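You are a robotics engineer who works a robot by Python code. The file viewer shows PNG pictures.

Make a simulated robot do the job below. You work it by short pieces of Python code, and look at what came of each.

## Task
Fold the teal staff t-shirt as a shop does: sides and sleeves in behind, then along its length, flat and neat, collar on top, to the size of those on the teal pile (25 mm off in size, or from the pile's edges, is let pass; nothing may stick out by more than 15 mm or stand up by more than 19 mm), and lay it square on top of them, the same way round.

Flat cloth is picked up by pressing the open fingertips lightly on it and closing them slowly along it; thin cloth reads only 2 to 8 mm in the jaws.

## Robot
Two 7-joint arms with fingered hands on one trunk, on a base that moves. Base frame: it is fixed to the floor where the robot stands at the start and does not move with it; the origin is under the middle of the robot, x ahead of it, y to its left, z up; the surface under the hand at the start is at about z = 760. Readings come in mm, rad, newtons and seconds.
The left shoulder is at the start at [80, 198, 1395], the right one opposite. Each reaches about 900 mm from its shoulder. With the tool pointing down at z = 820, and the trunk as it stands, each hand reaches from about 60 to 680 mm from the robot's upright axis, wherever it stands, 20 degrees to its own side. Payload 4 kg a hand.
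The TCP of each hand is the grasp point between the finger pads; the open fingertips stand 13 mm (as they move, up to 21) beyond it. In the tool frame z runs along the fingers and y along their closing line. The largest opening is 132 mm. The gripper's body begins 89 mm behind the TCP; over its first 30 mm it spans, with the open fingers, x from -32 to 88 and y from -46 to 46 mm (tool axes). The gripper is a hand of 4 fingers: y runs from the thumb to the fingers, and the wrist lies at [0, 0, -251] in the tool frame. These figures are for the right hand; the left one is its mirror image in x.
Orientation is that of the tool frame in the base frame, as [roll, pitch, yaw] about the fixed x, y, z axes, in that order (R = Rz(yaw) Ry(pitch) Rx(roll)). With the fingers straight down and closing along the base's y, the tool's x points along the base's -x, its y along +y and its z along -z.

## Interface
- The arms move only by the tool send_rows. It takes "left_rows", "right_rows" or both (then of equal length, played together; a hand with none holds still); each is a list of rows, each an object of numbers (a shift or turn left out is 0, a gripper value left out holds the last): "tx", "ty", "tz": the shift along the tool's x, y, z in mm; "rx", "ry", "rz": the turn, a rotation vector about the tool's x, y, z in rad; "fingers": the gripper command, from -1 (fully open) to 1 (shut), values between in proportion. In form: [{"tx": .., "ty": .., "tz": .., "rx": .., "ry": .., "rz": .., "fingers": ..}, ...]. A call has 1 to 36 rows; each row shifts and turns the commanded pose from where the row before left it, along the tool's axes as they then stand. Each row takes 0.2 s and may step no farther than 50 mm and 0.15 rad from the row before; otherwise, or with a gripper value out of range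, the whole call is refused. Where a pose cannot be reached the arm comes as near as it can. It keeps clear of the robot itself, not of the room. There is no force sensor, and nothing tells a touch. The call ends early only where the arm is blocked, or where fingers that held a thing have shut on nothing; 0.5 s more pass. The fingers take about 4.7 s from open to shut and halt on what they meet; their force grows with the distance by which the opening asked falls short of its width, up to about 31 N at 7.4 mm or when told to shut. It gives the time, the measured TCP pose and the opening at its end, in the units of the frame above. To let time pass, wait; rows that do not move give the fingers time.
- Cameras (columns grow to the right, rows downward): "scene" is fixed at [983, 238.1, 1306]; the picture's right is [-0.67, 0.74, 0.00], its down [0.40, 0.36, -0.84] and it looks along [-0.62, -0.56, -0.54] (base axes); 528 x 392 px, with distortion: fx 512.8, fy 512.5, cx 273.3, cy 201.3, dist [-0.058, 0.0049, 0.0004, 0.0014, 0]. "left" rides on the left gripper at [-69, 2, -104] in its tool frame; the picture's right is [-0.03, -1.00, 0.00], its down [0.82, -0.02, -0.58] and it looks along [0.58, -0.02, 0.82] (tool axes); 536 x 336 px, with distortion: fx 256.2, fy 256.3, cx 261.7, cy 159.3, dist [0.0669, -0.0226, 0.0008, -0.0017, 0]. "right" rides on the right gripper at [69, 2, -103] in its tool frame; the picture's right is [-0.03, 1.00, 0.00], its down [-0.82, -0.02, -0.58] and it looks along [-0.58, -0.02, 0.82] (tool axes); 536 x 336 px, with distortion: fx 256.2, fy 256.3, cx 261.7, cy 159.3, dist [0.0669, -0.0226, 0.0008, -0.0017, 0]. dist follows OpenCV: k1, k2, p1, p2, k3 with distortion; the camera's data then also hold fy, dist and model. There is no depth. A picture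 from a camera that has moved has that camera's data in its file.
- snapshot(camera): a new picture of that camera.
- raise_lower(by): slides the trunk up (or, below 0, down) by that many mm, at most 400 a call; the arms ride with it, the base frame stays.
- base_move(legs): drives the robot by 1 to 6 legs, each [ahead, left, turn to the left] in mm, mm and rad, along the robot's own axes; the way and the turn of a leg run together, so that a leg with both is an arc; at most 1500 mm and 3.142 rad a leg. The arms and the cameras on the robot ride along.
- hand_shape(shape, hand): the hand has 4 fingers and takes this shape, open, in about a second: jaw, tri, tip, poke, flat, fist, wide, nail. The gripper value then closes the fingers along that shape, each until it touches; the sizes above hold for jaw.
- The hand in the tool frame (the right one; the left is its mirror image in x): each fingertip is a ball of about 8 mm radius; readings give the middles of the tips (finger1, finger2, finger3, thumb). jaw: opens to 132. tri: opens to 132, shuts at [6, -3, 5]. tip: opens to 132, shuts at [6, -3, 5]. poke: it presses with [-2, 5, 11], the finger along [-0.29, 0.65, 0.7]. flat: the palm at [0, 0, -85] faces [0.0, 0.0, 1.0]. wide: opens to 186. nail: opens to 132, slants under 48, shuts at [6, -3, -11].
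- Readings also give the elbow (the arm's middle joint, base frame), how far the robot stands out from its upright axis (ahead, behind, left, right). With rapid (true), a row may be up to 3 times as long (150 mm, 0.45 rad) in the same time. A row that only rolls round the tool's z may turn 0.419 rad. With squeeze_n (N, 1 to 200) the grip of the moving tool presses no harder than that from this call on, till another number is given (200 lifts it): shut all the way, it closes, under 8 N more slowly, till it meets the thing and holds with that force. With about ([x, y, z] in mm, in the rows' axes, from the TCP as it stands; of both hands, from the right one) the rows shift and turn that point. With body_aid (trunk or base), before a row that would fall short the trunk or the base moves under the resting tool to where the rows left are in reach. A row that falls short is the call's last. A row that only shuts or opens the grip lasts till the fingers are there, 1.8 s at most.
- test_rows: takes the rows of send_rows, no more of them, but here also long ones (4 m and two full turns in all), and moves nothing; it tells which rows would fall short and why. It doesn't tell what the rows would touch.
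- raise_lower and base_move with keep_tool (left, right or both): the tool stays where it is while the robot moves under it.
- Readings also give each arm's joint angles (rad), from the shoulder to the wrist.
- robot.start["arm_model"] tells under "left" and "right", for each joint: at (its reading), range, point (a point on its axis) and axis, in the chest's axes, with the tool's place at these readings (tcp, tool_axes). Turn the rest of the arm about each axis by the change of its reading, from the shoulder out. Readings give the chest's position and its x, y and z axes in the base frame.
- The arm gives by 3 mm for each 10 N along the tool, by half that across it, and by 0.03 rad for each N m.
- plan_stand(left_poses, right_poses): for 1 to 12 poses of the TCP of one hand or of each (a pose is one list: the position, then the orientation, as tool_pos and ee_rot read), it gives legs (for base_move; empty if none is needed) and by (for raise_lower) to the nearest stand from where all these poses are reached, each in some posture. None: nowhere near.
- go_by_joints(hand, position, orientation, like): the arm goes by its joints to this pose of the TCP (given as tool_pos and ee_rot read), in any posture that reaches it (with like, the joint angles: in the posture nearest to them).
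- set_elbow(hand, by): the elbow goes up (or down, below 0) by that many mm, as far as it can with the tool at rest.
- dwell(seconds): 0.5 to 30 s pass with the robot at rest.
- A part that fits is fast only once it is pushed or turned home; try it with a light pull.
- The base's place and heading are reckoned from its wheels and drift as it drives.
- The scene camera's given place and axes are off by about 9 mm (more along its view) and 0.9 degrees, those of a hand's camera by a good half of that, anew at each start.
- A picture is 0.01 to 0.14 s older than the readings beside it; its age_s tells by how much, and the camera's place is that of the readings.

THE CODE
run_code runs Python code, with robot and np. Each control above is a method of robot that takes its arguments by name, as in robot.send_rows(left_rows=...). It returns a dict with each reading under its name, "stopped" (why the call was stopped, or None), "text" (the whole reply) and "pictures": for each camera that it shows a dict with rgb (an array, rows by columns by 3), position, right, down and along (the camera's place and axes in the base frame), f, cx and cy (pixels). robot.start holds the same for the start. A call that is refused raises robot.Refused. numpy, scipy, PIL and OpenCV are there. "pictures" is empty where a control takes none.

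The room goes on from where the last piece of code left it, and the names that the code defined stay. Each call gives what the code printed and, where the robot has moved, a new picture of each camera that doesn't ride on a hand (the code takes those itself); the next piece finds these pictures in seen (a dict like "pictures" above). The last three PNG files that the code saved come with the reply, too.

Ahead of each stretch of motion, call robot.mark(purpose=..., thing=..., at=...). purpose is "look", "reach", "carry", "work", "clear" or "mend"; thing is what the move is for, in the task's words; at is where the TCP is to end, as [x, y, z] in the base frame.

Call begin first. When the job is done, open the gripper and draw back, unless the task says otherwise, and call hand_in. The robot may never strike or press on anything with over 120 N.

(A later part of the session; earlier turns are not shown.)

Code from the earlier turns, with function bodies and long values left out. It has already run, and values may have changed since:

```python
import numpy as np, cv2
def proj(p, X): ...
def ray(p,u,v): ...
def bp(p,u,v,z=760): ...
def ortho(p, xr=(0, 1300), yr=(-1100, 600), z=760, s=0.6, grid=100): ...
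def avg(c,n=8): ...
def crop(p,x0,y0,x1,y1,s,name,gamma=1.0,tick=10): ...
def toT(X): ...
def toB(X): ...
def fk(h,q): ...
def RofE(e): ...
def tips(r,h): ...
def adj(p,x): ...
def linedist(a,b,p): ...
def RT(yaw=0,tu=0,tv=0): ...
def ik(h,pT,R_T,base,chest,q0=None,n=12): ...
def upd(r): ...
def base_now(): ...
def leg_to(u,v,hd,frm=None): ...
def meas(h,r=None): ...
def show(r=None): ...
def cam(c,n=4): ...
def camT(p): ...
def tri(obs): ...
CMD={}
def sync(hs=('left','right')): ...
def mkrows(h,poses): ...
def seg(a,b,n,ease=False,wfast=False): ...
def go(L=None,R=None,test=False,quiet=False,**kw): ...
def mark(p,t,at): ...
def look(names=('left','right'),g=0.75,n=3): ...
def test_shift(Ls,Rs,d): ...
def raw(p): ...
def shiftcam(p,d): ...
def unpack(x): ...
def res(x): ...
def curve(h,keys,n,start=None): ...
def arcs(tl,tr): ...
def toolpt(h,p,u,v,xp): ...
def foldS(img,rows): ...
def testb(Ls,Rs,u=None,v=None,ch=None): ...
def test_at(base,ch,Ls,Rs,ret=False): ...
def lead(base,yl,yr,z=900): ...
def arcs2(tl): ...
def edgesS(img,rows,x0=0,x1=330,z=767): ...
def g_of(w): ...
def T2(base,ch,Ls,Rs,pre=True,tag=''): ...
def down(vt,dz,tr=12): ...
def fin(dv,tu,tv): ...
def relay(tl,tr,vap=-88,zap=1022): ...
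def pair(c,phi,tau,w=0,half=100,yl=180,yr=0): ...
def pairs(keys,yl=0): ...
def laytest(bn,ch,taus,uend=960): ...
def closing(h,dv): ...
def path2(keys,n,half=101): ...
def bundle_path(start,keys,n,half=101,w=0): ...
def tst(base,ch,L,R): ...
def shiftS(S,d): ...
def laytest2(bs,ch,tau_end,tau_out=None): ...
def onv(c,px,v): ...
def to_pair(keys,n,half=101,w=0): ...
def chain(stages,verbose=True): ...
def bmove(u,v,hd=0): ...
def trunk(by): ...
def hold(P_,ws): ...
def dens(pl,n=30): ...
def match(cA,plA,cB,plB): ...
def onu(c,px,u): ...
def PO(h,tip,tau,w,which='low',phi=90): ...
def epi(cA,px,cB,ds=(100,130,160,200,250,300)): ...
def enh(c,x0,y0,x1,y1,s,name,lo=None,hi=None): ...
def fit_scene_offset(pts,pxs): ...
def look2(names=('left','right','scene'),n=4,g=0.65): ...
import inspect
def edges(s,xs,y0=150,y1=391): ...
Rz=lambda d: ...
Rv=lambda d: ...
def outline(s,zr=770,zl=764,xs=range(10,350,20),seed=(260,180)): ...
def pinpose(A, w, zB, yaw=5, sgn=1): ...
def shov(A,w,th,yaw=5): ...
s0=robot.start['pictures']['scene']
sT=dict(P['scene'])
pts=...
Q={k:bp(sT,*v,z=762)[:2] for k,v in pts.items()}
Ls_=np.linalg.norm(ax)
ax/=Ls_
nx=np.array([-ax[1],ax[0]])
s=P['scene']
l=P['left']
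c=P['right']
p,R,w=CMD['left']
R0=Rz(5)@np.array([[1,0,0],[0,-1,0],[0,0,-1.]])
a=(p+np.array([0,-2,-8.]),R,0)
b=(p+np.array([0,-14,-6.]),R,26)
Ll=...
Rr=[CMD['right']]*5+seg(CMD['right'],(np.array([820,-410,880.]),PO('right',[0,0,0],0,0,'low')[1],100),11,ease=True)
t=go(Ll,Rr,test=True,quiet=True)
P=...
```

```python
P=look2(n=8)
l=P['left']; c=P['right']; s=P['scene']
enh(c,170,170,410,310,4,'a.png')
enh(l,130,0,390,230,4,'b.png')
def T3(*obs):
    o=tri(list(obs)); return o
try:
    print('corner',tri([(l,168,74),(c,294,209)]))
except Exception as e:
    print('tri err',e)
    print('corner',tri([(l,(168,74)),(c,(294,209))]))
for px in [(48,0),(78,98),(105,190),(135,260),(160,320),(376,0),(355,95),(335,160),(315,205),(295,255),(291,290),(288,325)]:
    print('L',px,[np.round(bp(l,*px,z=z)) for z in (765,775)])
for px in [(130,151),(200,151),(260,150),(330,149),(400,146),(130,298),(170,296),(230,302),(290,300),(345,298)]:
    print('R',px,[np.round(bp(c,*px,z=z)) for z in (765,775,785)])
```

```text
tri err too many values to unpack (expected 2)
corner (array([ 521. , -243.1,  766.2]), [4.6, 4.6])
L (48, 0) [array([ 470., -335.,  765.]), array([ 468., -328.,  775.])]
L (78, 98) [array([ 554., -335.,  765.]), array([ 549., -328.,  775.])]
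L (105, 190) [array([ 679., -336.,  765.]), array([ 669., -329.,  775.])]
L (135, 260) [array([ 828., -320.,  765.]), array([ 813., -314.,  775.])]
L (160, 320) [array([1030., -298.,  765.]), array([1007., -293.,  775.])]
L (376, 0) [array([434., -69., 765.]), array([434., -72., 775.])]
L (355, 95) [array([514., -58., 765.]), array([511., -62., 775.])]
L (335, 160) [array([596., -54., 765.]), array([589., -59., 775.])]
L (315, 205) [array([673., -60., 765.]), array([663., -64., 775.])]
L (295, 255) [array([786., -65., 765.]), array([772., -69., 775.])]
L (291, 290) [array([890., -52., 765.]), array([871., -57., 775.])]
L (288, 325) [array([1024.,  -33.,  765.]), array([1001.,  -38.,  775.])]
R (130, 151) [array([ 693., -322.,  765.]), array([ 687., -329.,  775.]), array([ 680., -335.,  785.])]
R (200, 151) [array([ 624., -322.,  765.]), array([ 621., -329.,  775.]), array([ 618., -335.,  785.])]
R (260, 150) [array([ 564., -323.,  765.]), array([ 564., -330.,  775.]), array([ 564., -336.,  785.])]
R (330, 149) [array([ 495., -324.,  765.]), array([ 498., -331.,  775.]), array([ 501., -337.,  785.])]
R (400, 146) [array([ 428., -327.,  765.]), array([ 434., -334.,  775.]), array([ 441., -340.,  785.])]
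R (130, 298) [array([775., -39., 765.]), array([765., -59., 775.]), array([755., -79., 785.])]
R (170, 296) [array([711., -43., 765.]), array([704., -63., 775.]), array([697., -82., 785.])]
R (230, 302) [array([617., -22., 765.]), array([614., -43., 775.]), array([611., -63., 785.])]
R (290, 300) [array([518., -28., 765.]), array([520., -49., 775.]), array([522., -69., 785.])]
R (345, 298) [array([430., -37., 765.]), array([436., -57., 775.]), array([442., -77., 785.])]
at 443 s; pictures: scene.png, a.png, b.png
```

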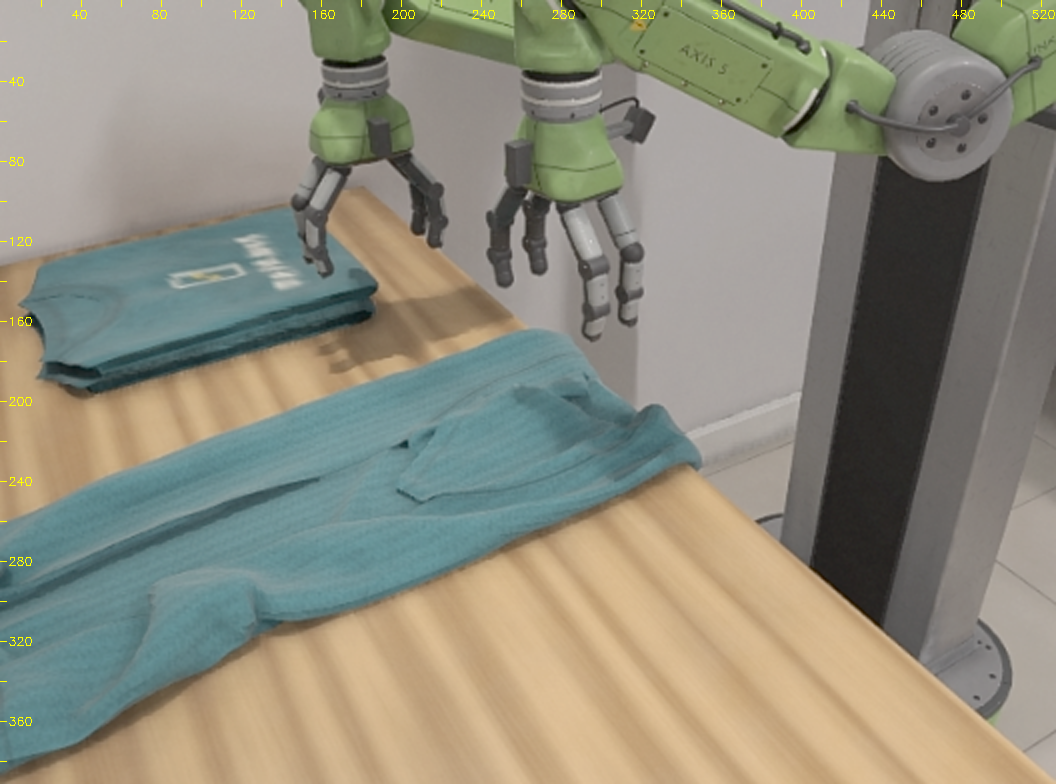

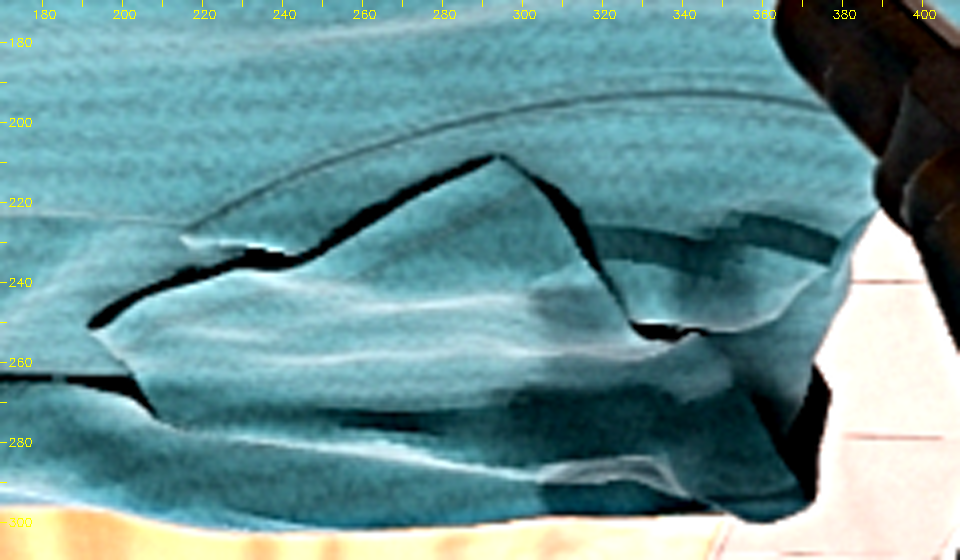

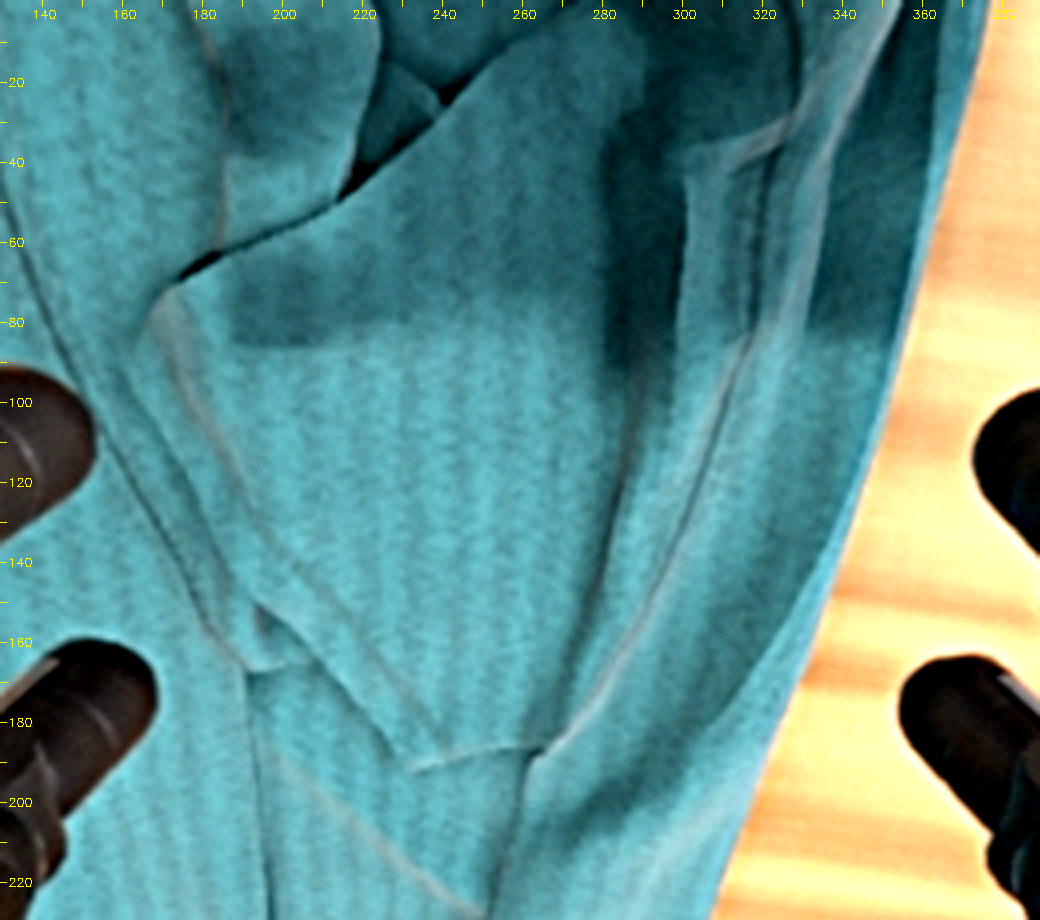

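```python
def shovG(h,A,w,th,az,cam=(-1,0,0)):
    A=np.array(A,float); th=np.radians(th); az=np.radians(az)
    e=np.array([np.cos(az),np.sin(az),0]); up=np.array([0,0,1.])
    b=e*np.cos(th)+up*np.sin(th); z=e*np.sin(th)-up*np.cos(th)
    x=np.cross(b,z); sg=1 if h=='right' else -1
    if sg*(x@np.array(cam,float))<0: x=-x
    y=np.cross(z,x)
    return (A+b*(w+16)/2-5*z,np.column_stack([x,y,z]),w)
for a,b in [((266,188),(207,275)),((233,192),(192,251)),((192,168),(215,229)),((215,49),(328,251)),((172,71),(296,209)),((160,88),(294,209))]:
    print(a,b,tri([(l,a),(c,b)]))
mark('reach','teal staff t-shirt: left sleeve',[540,-245,785])
k=[(1.0,)+shovG('right',[548,-285,815],50,25,108)]
Rr=curve('right',k,16)
pl,Rl,wl=CMD['left']
Ll=seg(CMD['left'],(np.array([480,-20,900.]),Rl,100),12,ease=True); Ll+=[Ll[-1]]*4
t=go(Ll,Rr,test=True,quiet=True)
```

```text
(266, 188) (207, 275) (array([ 636.7, -132.9,  782.8]), [1.3, 1.3])
(233, 192) (192, 251) (array([ 653.6, -173. ,  775. ]), [0.1, 0.1])
(192, 168) (215, 229) (array([ 617.7, -222.1,  780. ]), [0.2, 0.2])
(215, 49) (328, 251) (array([ 483.2, -196.2,  790.5]), [1.1, 1.1])
(172, 71) (296, 209) (array([ 518.3, -240. ,  763.3]), [4.3, 4.3])
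(160, 88) (294, 209) (array([ 527.1, -250.2,  775.7]), [0.6, 0.6])
every row is in reach
left fingertips at the last pose, as now bent (base frame): [[424.0, -215.0, 894.0], [459.0, -222.0, 893.0], [482.0, -110.0, 895.0], [445.0, -102.0, 894.0]]
right fingertips at the last pose, as now bent (base frame): [[420.0, -353.0, 853.0], [456.0, -353.0, 852.0], [457.0, -458.0, 803.0], [421.0, -457.0, 803.0]]
at 443 s; pictures: scene
```

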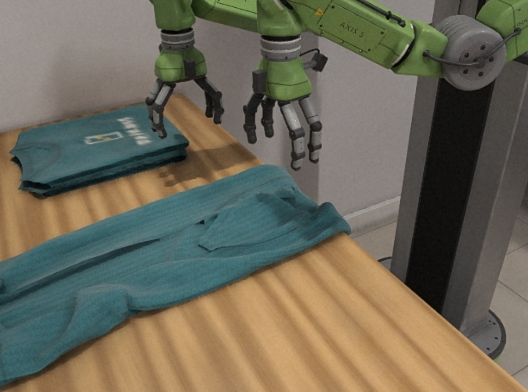

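```python
def arcpose(ang,Rr=235,u=535,vf=-55,th=None,az=100):
    a=np.radians(ang)   # 0 = folded in, 90 = upright
    A=[u,vf-Rr*np.cos(a),766+Rr*np.sin(a)]
    if th is None: th=np.interp(ang,[0,45,90,130],[25,20,0,-20])
    return shovG('left',A,0,th,az)
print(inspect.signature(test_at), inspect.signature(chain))
pre=shovG('left',[548,-280,815],50,25,105)
rs=(np.array([560,-540,920.]),CMD['right'][1],100)
Ll=seg(CMD['left'],pre,10)+seg(pre,arcpose(3),3)+[arcpose(a) for a in np.linspace(10,125,18)]
Rr=seg(CMD['right'],rs,8); Rr+=[Rr[-1]]*(len(Ll)-len(Rr))
t=go(Ll,Rr,test=True,quiet=True)
```

```text
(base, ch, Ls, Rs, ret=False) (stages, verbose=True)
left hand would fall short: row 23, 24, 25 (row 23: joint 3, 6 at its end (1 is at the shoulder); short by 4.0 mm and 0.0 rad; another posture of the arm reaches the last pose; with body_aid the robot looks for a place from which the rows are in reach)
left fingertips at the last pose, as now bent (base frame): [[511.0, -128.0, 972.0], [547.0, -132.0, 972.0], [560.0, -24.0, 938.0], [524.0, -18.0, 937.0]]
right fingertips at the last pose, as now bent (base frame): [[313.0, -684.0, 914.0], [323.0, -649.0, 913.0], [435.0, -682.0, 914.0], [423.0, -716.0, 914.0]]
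at 443 s; pictures: scene
```

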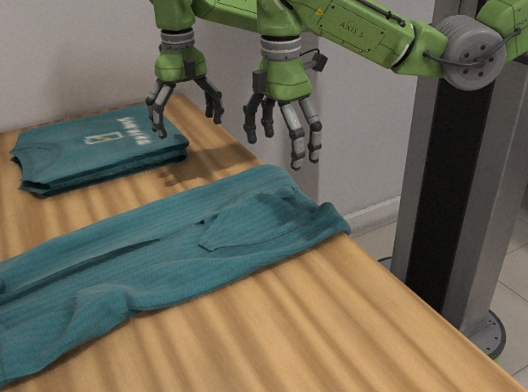

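```python
def low(seq,dz): return [(p-np.array([0,0,dz]),R,w) for p,R,w in seq]
for dz in (80,110):
    body=low([pre]+seg(pre,arcpose(3),3)+[arcpose(a) for a in np.linspace(10,125,18)],dz)
    Ll=seg(CMD['left'],body[0],10)+body[1:]
    Rr=seg(CMD['right'],low([rs],dz)[0],8); Rr+=[Rr[-1]]*(len(Ll)-len(Rr))
    print(dz); t=go(Ll,Rr,test=True,quiet=True)
```

```text
80
left hand would fall short: row 12, 13 (row 12: the arm is stretched; short by 21.0 mm and 0.035 rad; another posture of the arm reaches the last pose; with body_aid the robot looks for a place from which the rows are in reach)
left fingertips at the last pose, as now bent (base frame): [[511.0, -128.0, 892.0], [547.0, -132.0, 892.0], [561.0, -24.0, 858.0], [524.0, -19.0, 857.0]]
right fingertips at the last pose, as now bent (base frame): [[313.0, -684.0, 834.0], [324.0, -649.0, 833.0], [435.0, -682.0, 834.0], [424.0, -716.0, 834.0]]
110
left hand would fall short: row 10, 11, 12, 13 (row 10: the arm is stretched; short by 6.0 mm and 0.017 rad; another posture of the arm reaches the last pose; with body_aid the robot looks for a place from which the rows are in reach)
left fingertips at the last pose, as now bent (base frame): [[511.0, -128.0, 862.0], [547.0, -132.0, 862.0], [560.0, -24.0, 828.0], [524.0, -19.0, 827.0]]
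right fingertips at the last pose, as now bent (base frame): [[314.0, -684.0, 804.0], [324.0, -649.0, 803.0], [435.0, -682.0, 804.0], [424.0, -716.0, 804.0]]
at 443 s; pictures: scene
```

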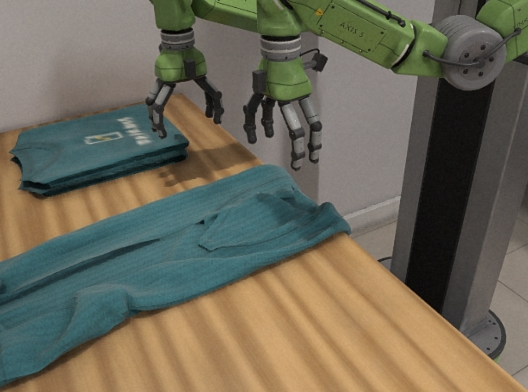

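```python
def arcpose(ang,Rr=235,u=535,vf=-55,th=None,az=100,fw=22):
    a=np.radians(ang)
    A=np.array([u,vf-Rr*np.cos(a),766+Rr*np.sin(a)])
    if th is None: th=np.interp(ang,[0,45,90,130],[20,10,-12,-28])
    p,R,w=shovG('left',A,0,th,az)
    f=np.interp(ang,[0,20,60,110,150],[0,4,fw,fw,fw*0.5])
    Q=Rv(-f)
    return (A+Q@(p-A),Q@R,0)
for dz,fw in ((0,22),(0,12),(30,10)):
    body=low([pre]+seg(pre,arcpose(3),3)+[arcpose(a,fw=fw) for a in np.linspace(10,125,18)],dz)
    Ll=seg(CMD['left'],body[0],10)+body[1:]
    Rr=seg(CMD['right'],low([rs],dz)[0],8); Rr+=[Rr[-1]]*(len(Ll)-len(Rr))
    print(dz,fw); t=go(Ll,Rr,test=True,quiet=True)
```

```text
0 22
every row is in reach
left fingertips at the last pose, as now bent (base frame): [[505.0, -124.0, 975.0], [540.0, -127.0, 985.0], [568.0, -30.0, 933.0], [533.0, -25.0, 921.0]]
right fingertips at the last pose, as now bent (base frame): [[313.0, -684.0, 914.0], [323.0, -649.0, 913.0], [435.0, -682.0, 914.0], [423.0, -716.0, 914.0]]
0 12
every row is in reach
left fingertips at the last pose, as now bent (base frame): [[508.0, -125.0, 977.0], [543.0, -128.0, 982.0], [564.0, -29.0, 931.0], [529.0, -24.0, 923.0]]
right fingertips at the last pose, as now bent (base frame): [[313.0, -684.0, 914.0], [323.0, -649.0, 913.0], [435.0, -682.0, 914.0], [423.0, -716.0, 914.0]]
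30 10
every row is in reach
left fingertips at the last pose, as now bent (base frame): [[509.0, -125.0, 947.0], [544.0, -128.0, 952.0], [564.0, -28.0, 901.0], [528.0, -24.0, 894.0]]
right fingertips at the last pose, as now bent (base frame): [[313.0, -684.0, 884.0], [323.0, -649.0, 883.0], [435.0, -682.0, 884.0], [424.0, -716.0, 884.0]]
at 443 s; pictures: scene
```

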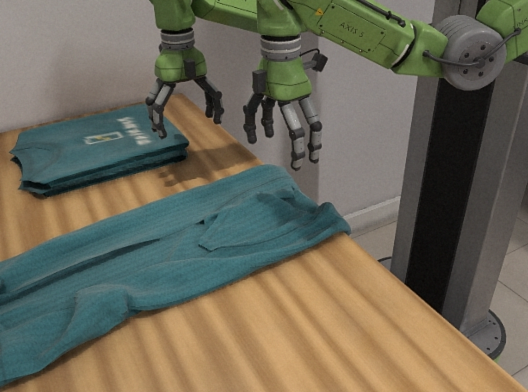

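```python
mark('reach','teal staff t-shirt: left sleeve',[538,-240,790])
pre=shovG('left',[546,-272,800],44,25,105)
Ll=[CMD['left']]*2+seg(CMD['left'],pre,11,ease=True)
Rr=seg(CMD['right'],(np.array([560,-535,900.]),CMD['right'][1],100),8,ease=True); Rr+=[Rr[-1]]*(len(Ll)-len(Rr))
t=go(Ll,Rr,test=True,quiet=True)
if 'every row' in t['text']:
    r=go(Ll,Rr)
    P=look2()
```

```text
every row is in reach
left fingertips at the last pose, as now bent (base frame): [[422.0, -447.0, 787.0], [458.0, -447.0, 787.0], [462.0, -344.0, 836.0], [425.0, -341.0, 836.0]]
right fingertips at the last pose, as now bent (base frame): [[315.0, -679.0, 894.0], [325.0, -644.0, 893.0], [436.0, -677.0, 894.0], [425.0, -711.0, 894.0]]
t 445.9 stopped None base [  75.5 -187.1   -0.1] chest 1309.7
  left [ 540.4 -248.6  817. ] z [-11.  41. -90.] y [ 24. -87. -43.] w 44.5 tips [[-17.2, 29.2, 5.4], [18.0, 30.3, 5.6], [18.7, -30.3, 4.9], [-19.2, -30.4, 5.3]] q [-0.714, 0.557, 0.316, 0.684, 1.925, 2.471, 1.543]
  right [ 560.4 -535.6  899.5] z [   0.    0. -100.] y [-100.   -2.   -0.] w 98.9 tips [[17.7, 57.8, 4.8], [-17.6, 58.1, 6.3], [-17.4, -58.3, 6.4], [18.2, -57.3, 7.1]] q [0.349, -0.173, 1.14, 0.965, 2.166, 2.494, -1.344]
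   err left [ 0.8 -0.8 -0.2] [0.2 0.2 0.1]
   err right [ 0.4 -0.6 -0.5] [ 0.1  0.  -0. ]
at 446 s; pictures: scene, left.png, right.png, scene.png
```

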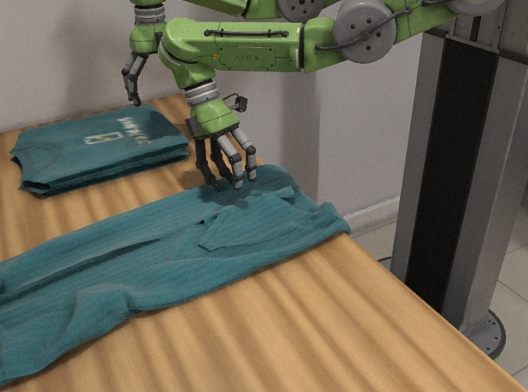

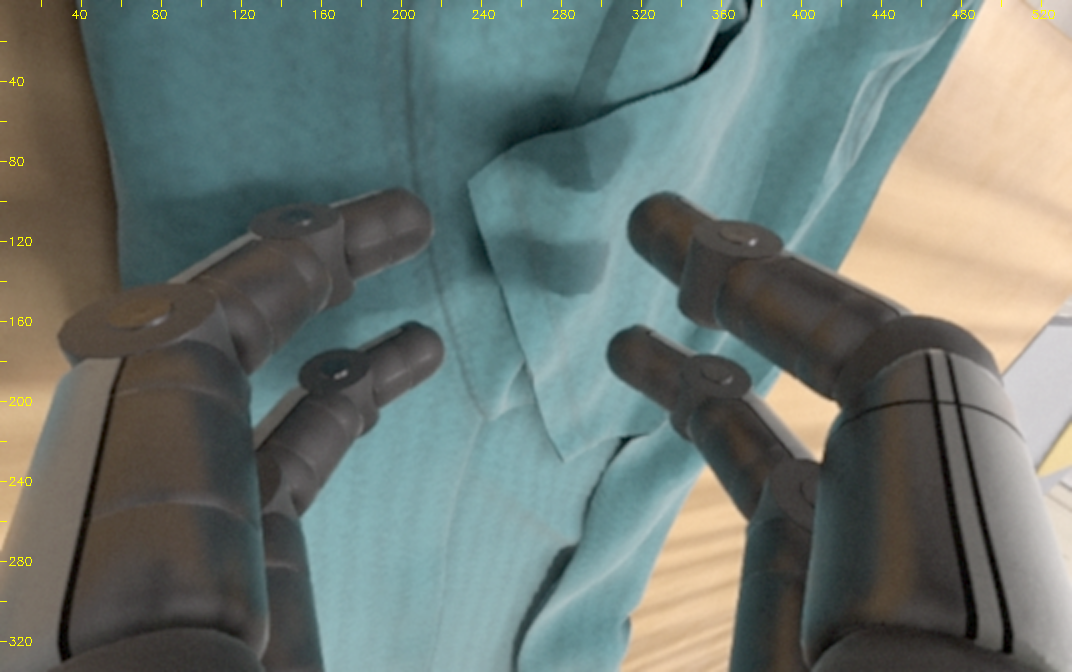

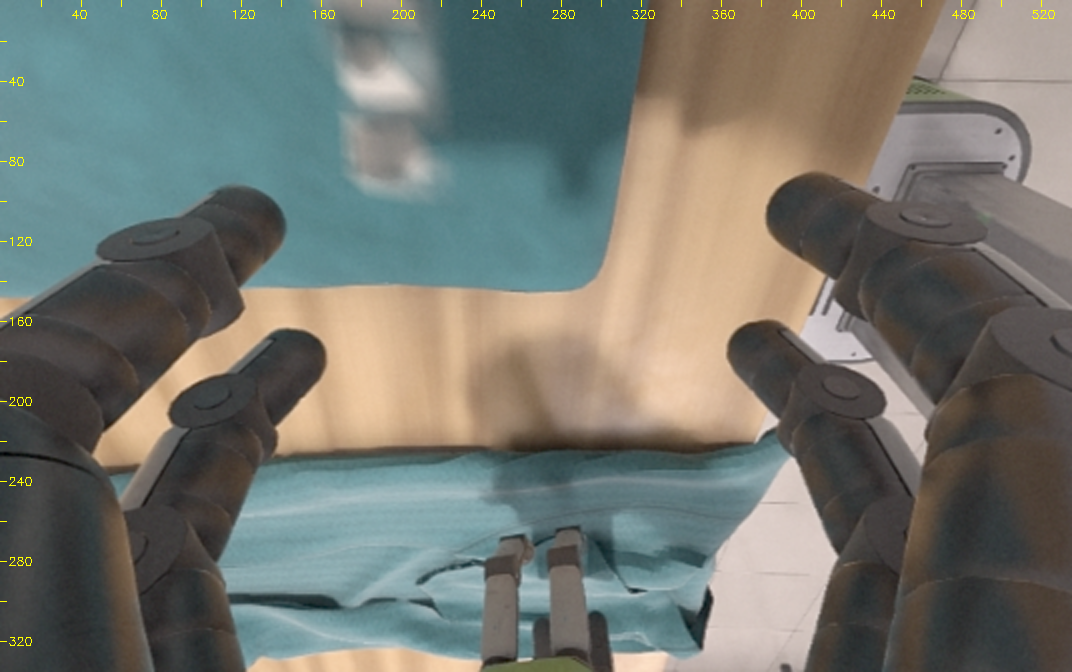

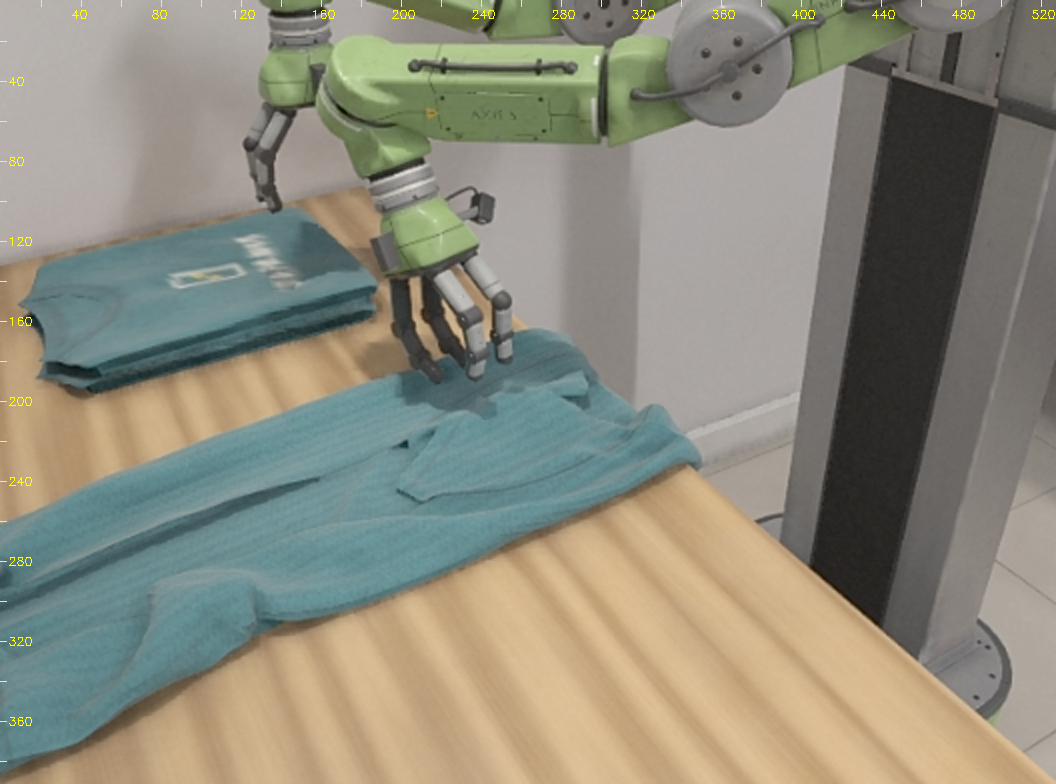

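```python
l2=P['left']
print('corner',tri([(l2,(233,90)),(c,(294,209))]), tri([(l2,(233,90)),(l,(160,88))]))
print('under',tri([(l2,(281,229)),(c,(192,251))]))
print('rarmpit',tri([(l2,(241,209)),(c,(215,229))]))
# armhole line of the right sleeve: height by intersecting both views
armR=np.array([(240,213),(260,205),(280,199),(300,195),(320,193),(340,192),(360,193)])
for px in [(204,20),(205,60),(208,90),(218,140),(228,175)]:
    best=None
    for z in np.arange(760,800,0.5):
        X=bp(l2,*px,z=z)
        pts=np.array([bp(c,*q,z=z) for q in armR]); o=np.argsort(pts[:,0])
        d=abs(np.interp(X[0],pts[o,0],pts[o,1])-X[1])
        if best is None or d<best[0]: best=(d,X)
    print('armhole',px,np.round(best[1],1),round(best[0],1))
edR=np.array([(245,235),(255,228),(270,218),(285,211),(294,209)])
for px in [(238,110),(245,135),(252,158),(260,180)]:
    best=None
    for z in np.arange(760,800,0.5):
        X=bp(l2,*px,z=z)
        pts=np.array([bp(c,*q,z=z) for q in edR]); o=np.argsort(pts[:,0])
        d=abs(np.interp(X[0],pts[o,0],pts[o,1])-X[1])
        if best is None or d<best[0]: best=(d,X)
    print('edge',px,np.round(best[1],1),round(best[0],1))
enh(l2,180,20,380,240,4,'a.png')
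```

```text
corner (array([ 525.7, -253.9,  777.3]), [1.7, 1.7]) (array([ 527.9, -251.8,  770.8]), [1.7, 1.7])
under (array([ 653. , -173.8,  772.9]), [2.2, 2.2])
rarmpit (array([ 615.6, -227.1,  780.3]), [3.4, 3.4])
armhole (204, 20) [ 495.  -275.1  775.5] 0.1
armhole (205, 60) [ 512.3 -271.7  774. ] 0.0
armhole (208, 90) [ 527.5 -267.5  773. ] 0.1
armhole (218, 140) [ 558.4 -255.9  772. ] 0.1
armhole (228, 175) [ 584.4 -244.5  774. ] 0.2
edge (238, 110) [ 535.4 -249.7  777.5] 0.0
edge (245, 135) [ 550.4 -242.2  779.5] 0.1
edge (252, 158) [ 563.8 -236.2  785. ] 0.1
edge (260, 180) [ 577.6 -229.   790.5] 0.2
at 446 s; pictures: a.png
```

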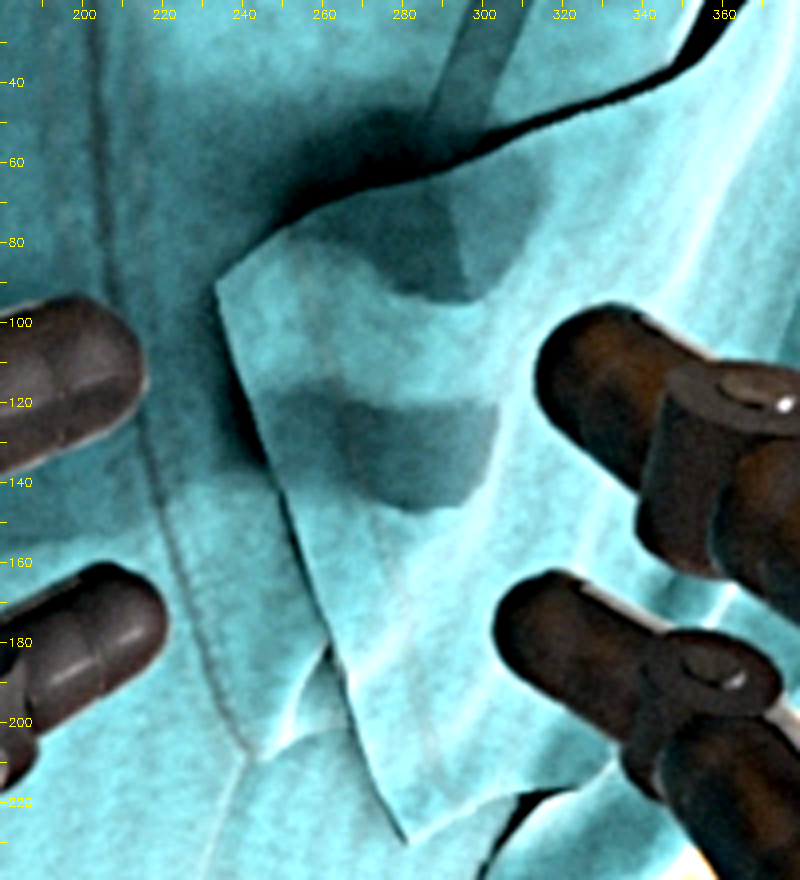

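```python
k=[(0.45,)+shovG('left',[560,-256,777.5],44,30,112),(0.75,)+shovG('left',[555,-243,778.5],44,32,112)]
Ll=seg(CMD['left'],k[0][1:],5,ease=True)+seg(k[0][1:],k[1][1:],3)
Ll+=seg(Ll[-1],shovG('left',[552,-235,784],44,32,112),2)
t=go(Ll,None,test=True,quiet=True)
if 'every row' in t['text']:
    r=go(Ll,None)
    P=look2(('left','right'))
    enh(P['left'],150,20,380,240,4,'a.png')
```

```text
every row is in reach
left fingertips at the last pose, as now bent (base frame): [[440.0, -390.0, 784.0], [476.0, -387.0, 784.0], [471.0, -336.0, 815.0], [435.0, -339.0, 815.0]]
t 448.3 stopped None base [  75.5 -187.1   -0.1] chest 1311.2
  left [ 544.  -214.2  803.6] z [-20.  49. -85.] y [ 32. -79. -53.] w 44.5 tips [[-17.2, 29.2, 5.4], [18.0, 30.3, 5.6], [18.7, -30.3, 4.9], [-19.2, -30.4, 5.3]] q [-0.667, 0.688, 0.208, 0.508, 1.944, 2.409, 1.684]
  right [ 560.3 -535.5  899.5] z [   0.    0. -100.] y [-100.   -2.   -0.] w 98.9 tips [[17.7, 57.8, 4.8], [-17.6, 58.1, 6.3], [-17.4, -58.3, 6.4], [18.2, -57.3, 7.1]] q [0.349, -0.164, 1.117, 0.981, 2.161, 2.501, -1.349]
   err left [ 0.6 -0.3 -0.5] [-0.1 -0.1 -0.1]
   err right [ 0.3 -0.5 -0.5] [ 0.1  0.  -0. ]
at 448 s; pictures: scene, left.png, right.png, a.png
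```

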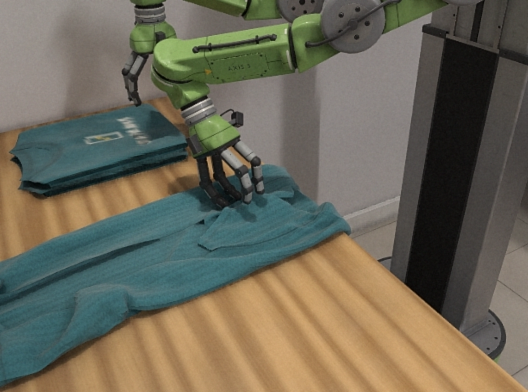

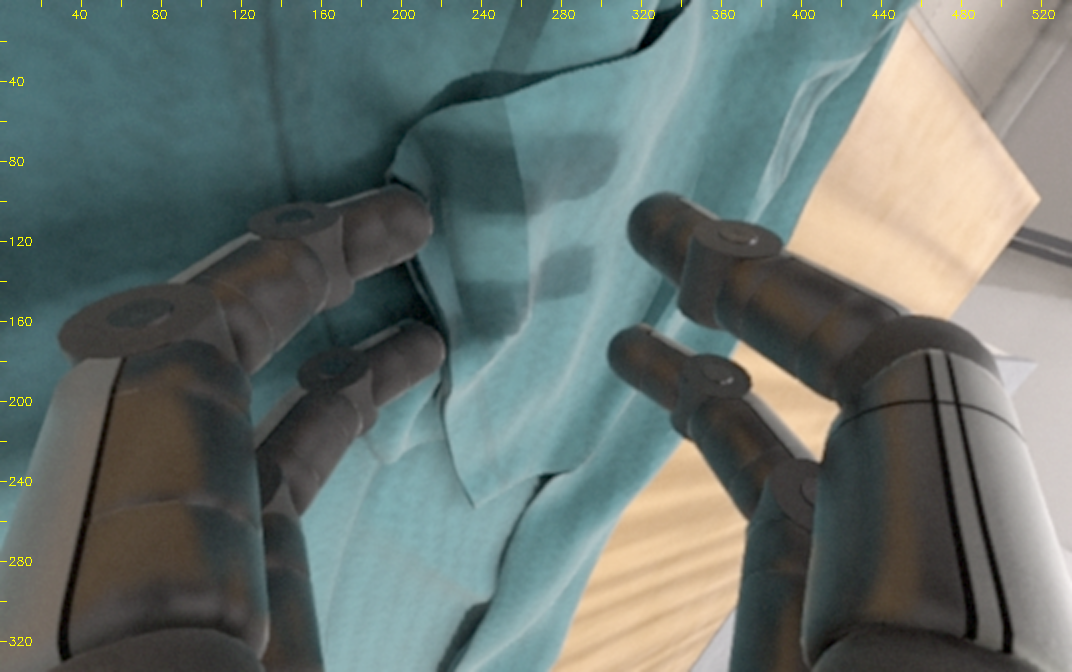

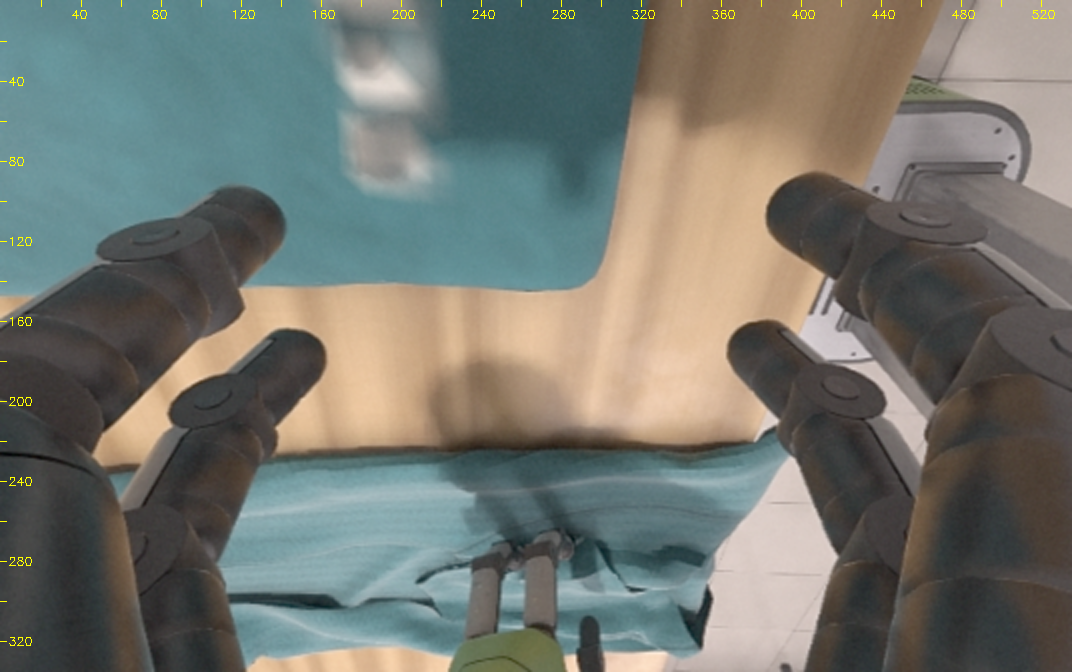

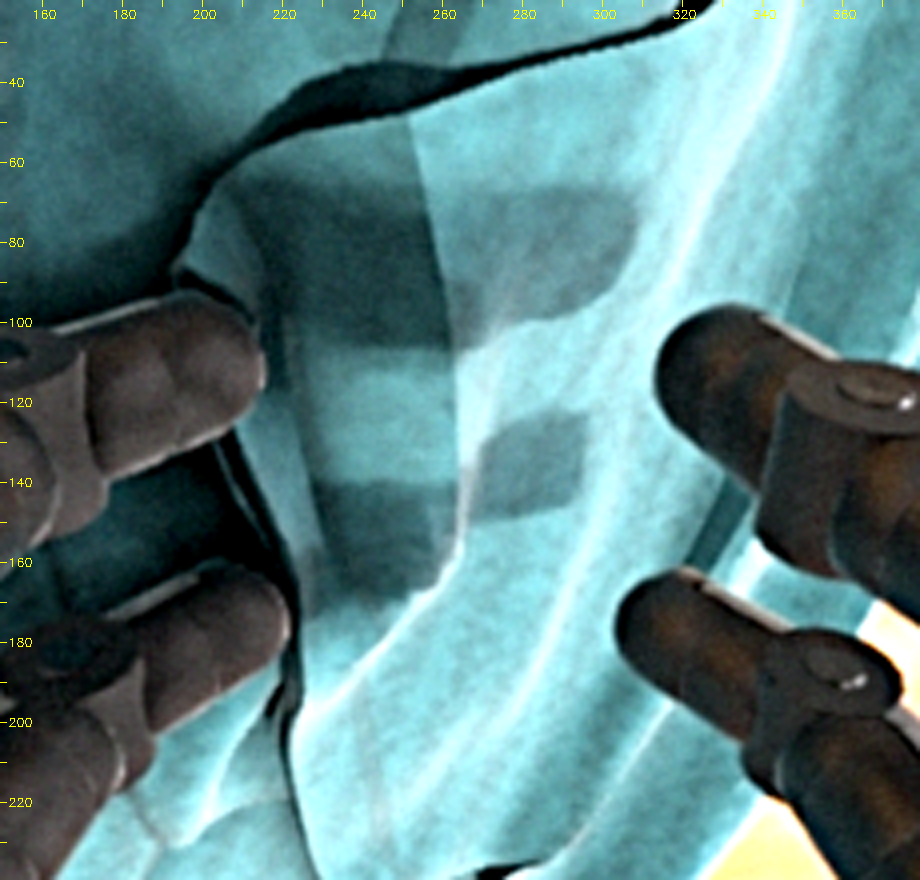

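```python
a=shovG('left',[551,-233,783.5],26,27,112); b=shovG('left',[550,-230,784],12,15,112); d=shovG('left',[548,-226,785],0,14,112)
Ll=seg(CMD['left'],a,4)+seg(a,b,4)+seg(b,d,4)+[d]*2
t=go(Ll,None,test=True,quiet=True)
if 'every row' in t['text']:
    r=go(Ll,None)
    P=look2(('left',))
    enh(P['left'],150,20,380,240,4,'a.png')
```

```text
every row is in reach
left fingertips at the last pose, as now bent (base frame): [[440.0, -401.0, 779.0], [476.0, -399.0, 779.0], [471.0, -341.0, 794.0], [435.0, -344.0, 794.0]]
t 451.1 stopped None base [  75.5 -187.1   -0.1] chest 1311.2
  left [ 546.3 -220.3  791.6] z [ -9.  23. -97.] y [ 36. -90. -24.] w 11.9 tips [[-17.5, 2.2, 0.0], [17.5, 6.4, 2.8], [17.8, -6.8, 2.2], [-19.2, -6.6, 2.5]] q [-0.6, 0.335, 0.387, 0.922, 2.135, 2.339, 1.663]
  right [ 560.4 -535.7  899.4] z [   0.    0. -100.] y [-100.   -2.   -0.] w 98.9 tips [[17.7, 57.8, 4.8], [-17.6, 58.1, 6.3], [-17.4, -58.3, 6.4], [18.2, -57.3, 7.1]] q [0.349, -0.164, 1.117, 0.981, 2.161, 2.499, -1.349]
   err left [ 0.8 -0.4 -0.2] [ 0.1  0.  -0.1]
   err right [ 0.4 -0.7 -0.6] [ 0.1  0.  -0. ]
at 451 s; pictures: scene, left.png, a.png
```

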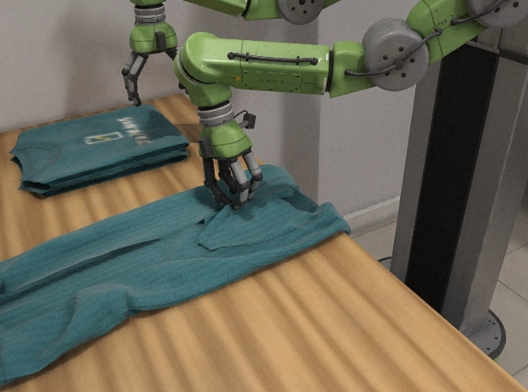

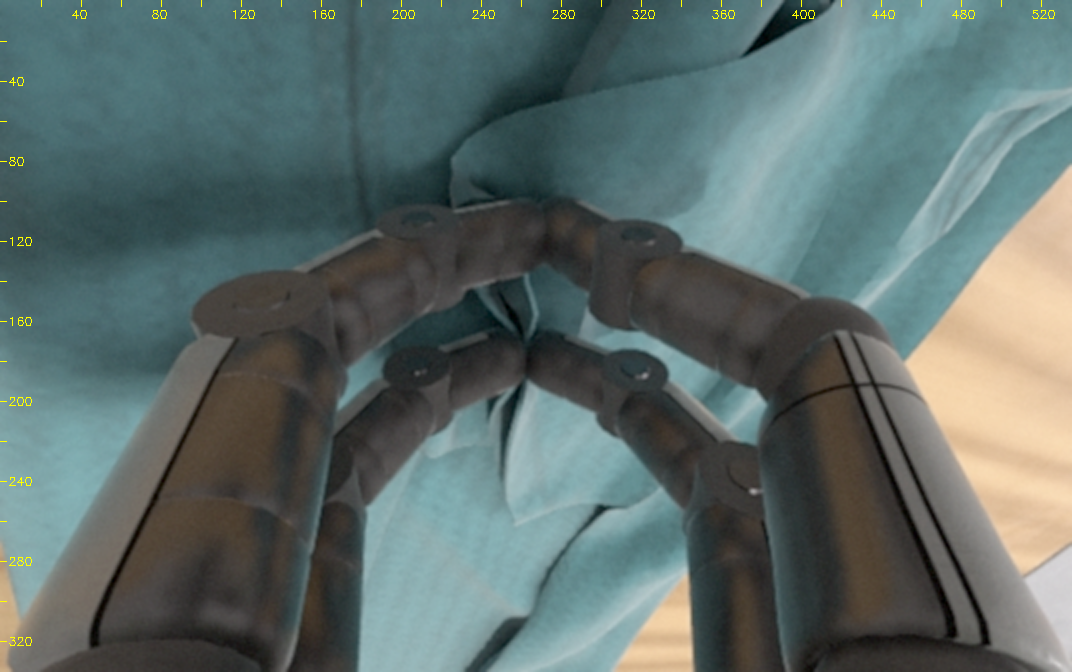

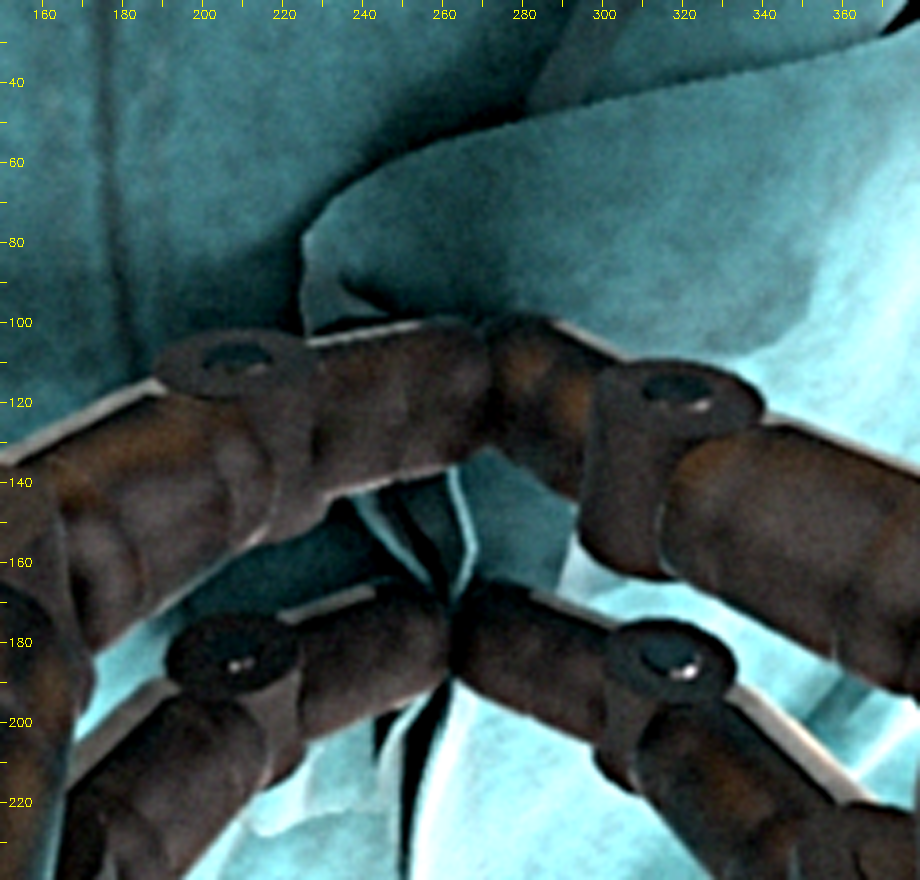

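```python
mark('work','teal staff t-shirt: left sleeve and side',[545,30,975])
p,R,w=CMD['left']
Ll=seg(CMD['left'],(p+np.array([0,-12,42.]),R,0),5)
r=go(Ll,None)
P=look2()
```

```text
t 452.4 stopped stopped in row 5 (left hand): the held thing left the tool; the commanded pose is now the measured one base [  75.5 -187.1   -0.1] chest 1311.2
  left [ 546.2 -232.   833.1] z [ -9.  22. -97.] y [ 36. -90. -24.] w 0.0 tips [[-18.6, 6.0, 6.2], [17.7, 12.6, 4.4], [17.6, -12.8, 4.5], [-19.2, -7.1, 5.4]] q [-0.62, 0.311, 0.517, 0.908, 2.005, 2.513, 1.541]
  right [ 560.3 -535.6  899.5] z [   0.    0. -100.] y [-100.   -2.   -0.] w 98.9 tips [[17.7, 57.8, 4.8], [-17.6, 58.1, 6.3], [-17.4, -58.3, 6.4], [18.2, -57.3, 7.1]] q [0.349, -0.164, 1.117, 0.981, 2.161, 2.499, -1.349]
   err left [ 0.6 -0.  -0.7] [ 0.   0.  -0.1]
   err right [ 0.3 -0.6 -0.5] [ 0.1  0.  -0. ]
STOPPED time_s: 452.4
left_tool_pos: [452.5, -383.9, 833.1]
left_ee_rot: [-2.897, 0.0, 0.08]
left_gripper_width: 0.0
left_shape: jaw
left_fingertips: [[-18.6, 6.0, 6.2], [17.7, 12.6, 4.4], [17.6, -12.8, 4.5], [-19.2, -7.1, 5.4]]
left_joint angles: [-0.62, 0.311, 0.517, 0.908, 2.005, 2.513, 1.541]
left_elbow: [270.0, -198.0, 1064.0]
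right_tool_pos: [375.7, -678.0, 899.5]
right_ee_rot: [-3.138, 0.003, -1.855]
right_gripper_width: 98.9
right_shape: jaw
right_fingertips: [[17.7, 57.8, 4.8], [-17.6, 58.1, 6.3], [-17.4, -58.3, 6.4], [18.2, -57.3, 7.1]]
right_joint angles: [0.349, -0.164, 1.117, 0.981, 2.161
at 452 s; pictures: scene, left.png, right.png, scene.png
```

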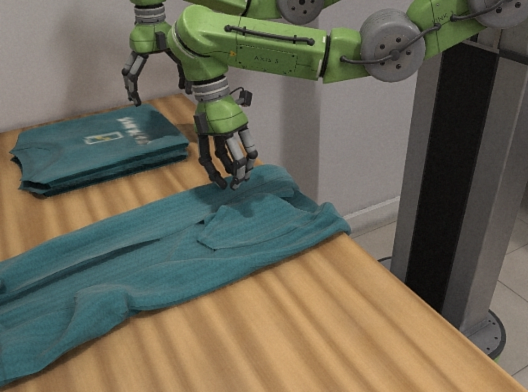

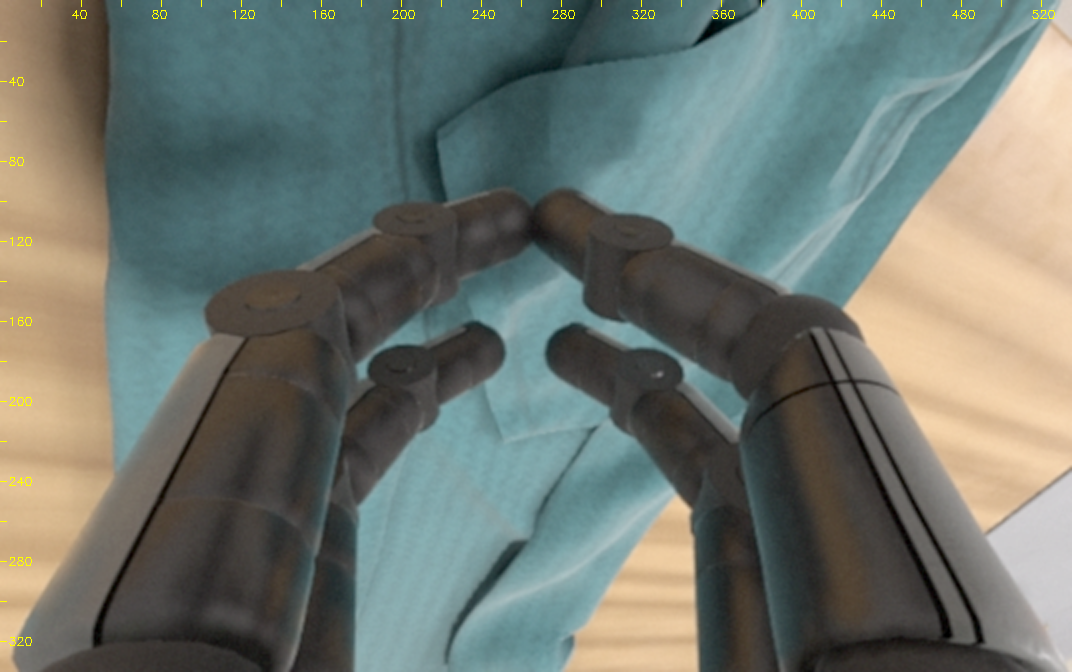

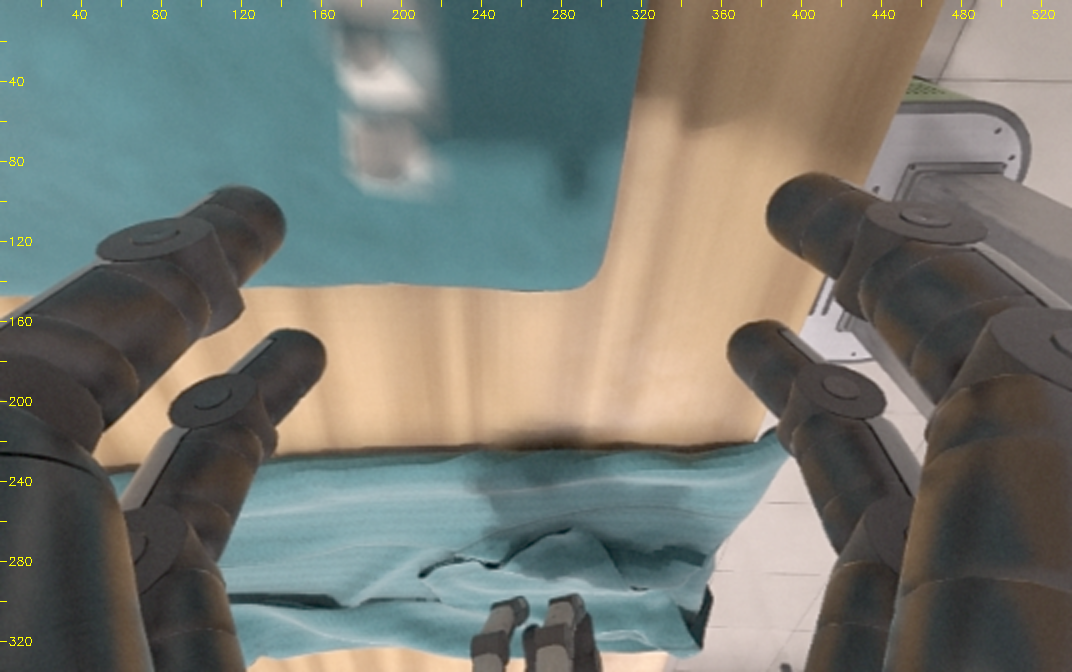

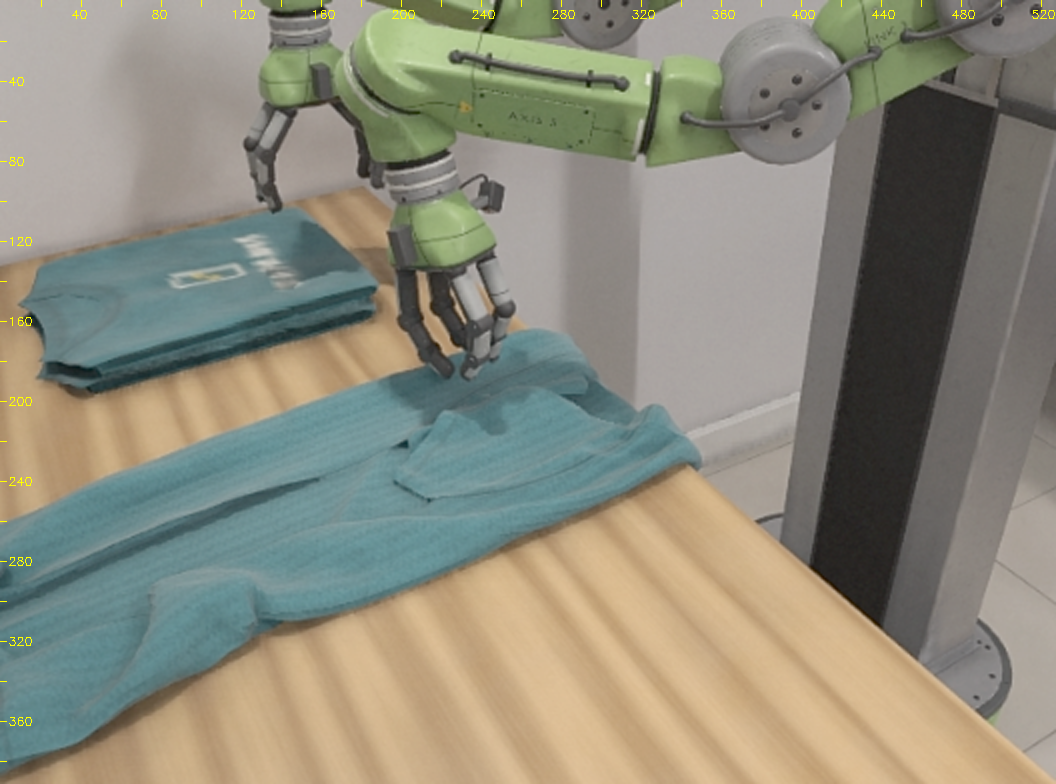

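```python
sync()
P=look2(n=10)
l3=P['left']; c3=P['right']
enh(c3,195,245,370,330,6,'a.png')
enh(l3,180,0,380,240,4,'b.png')
```

```text
at 452 s; pictures: scene.png, a.png, b.png
```

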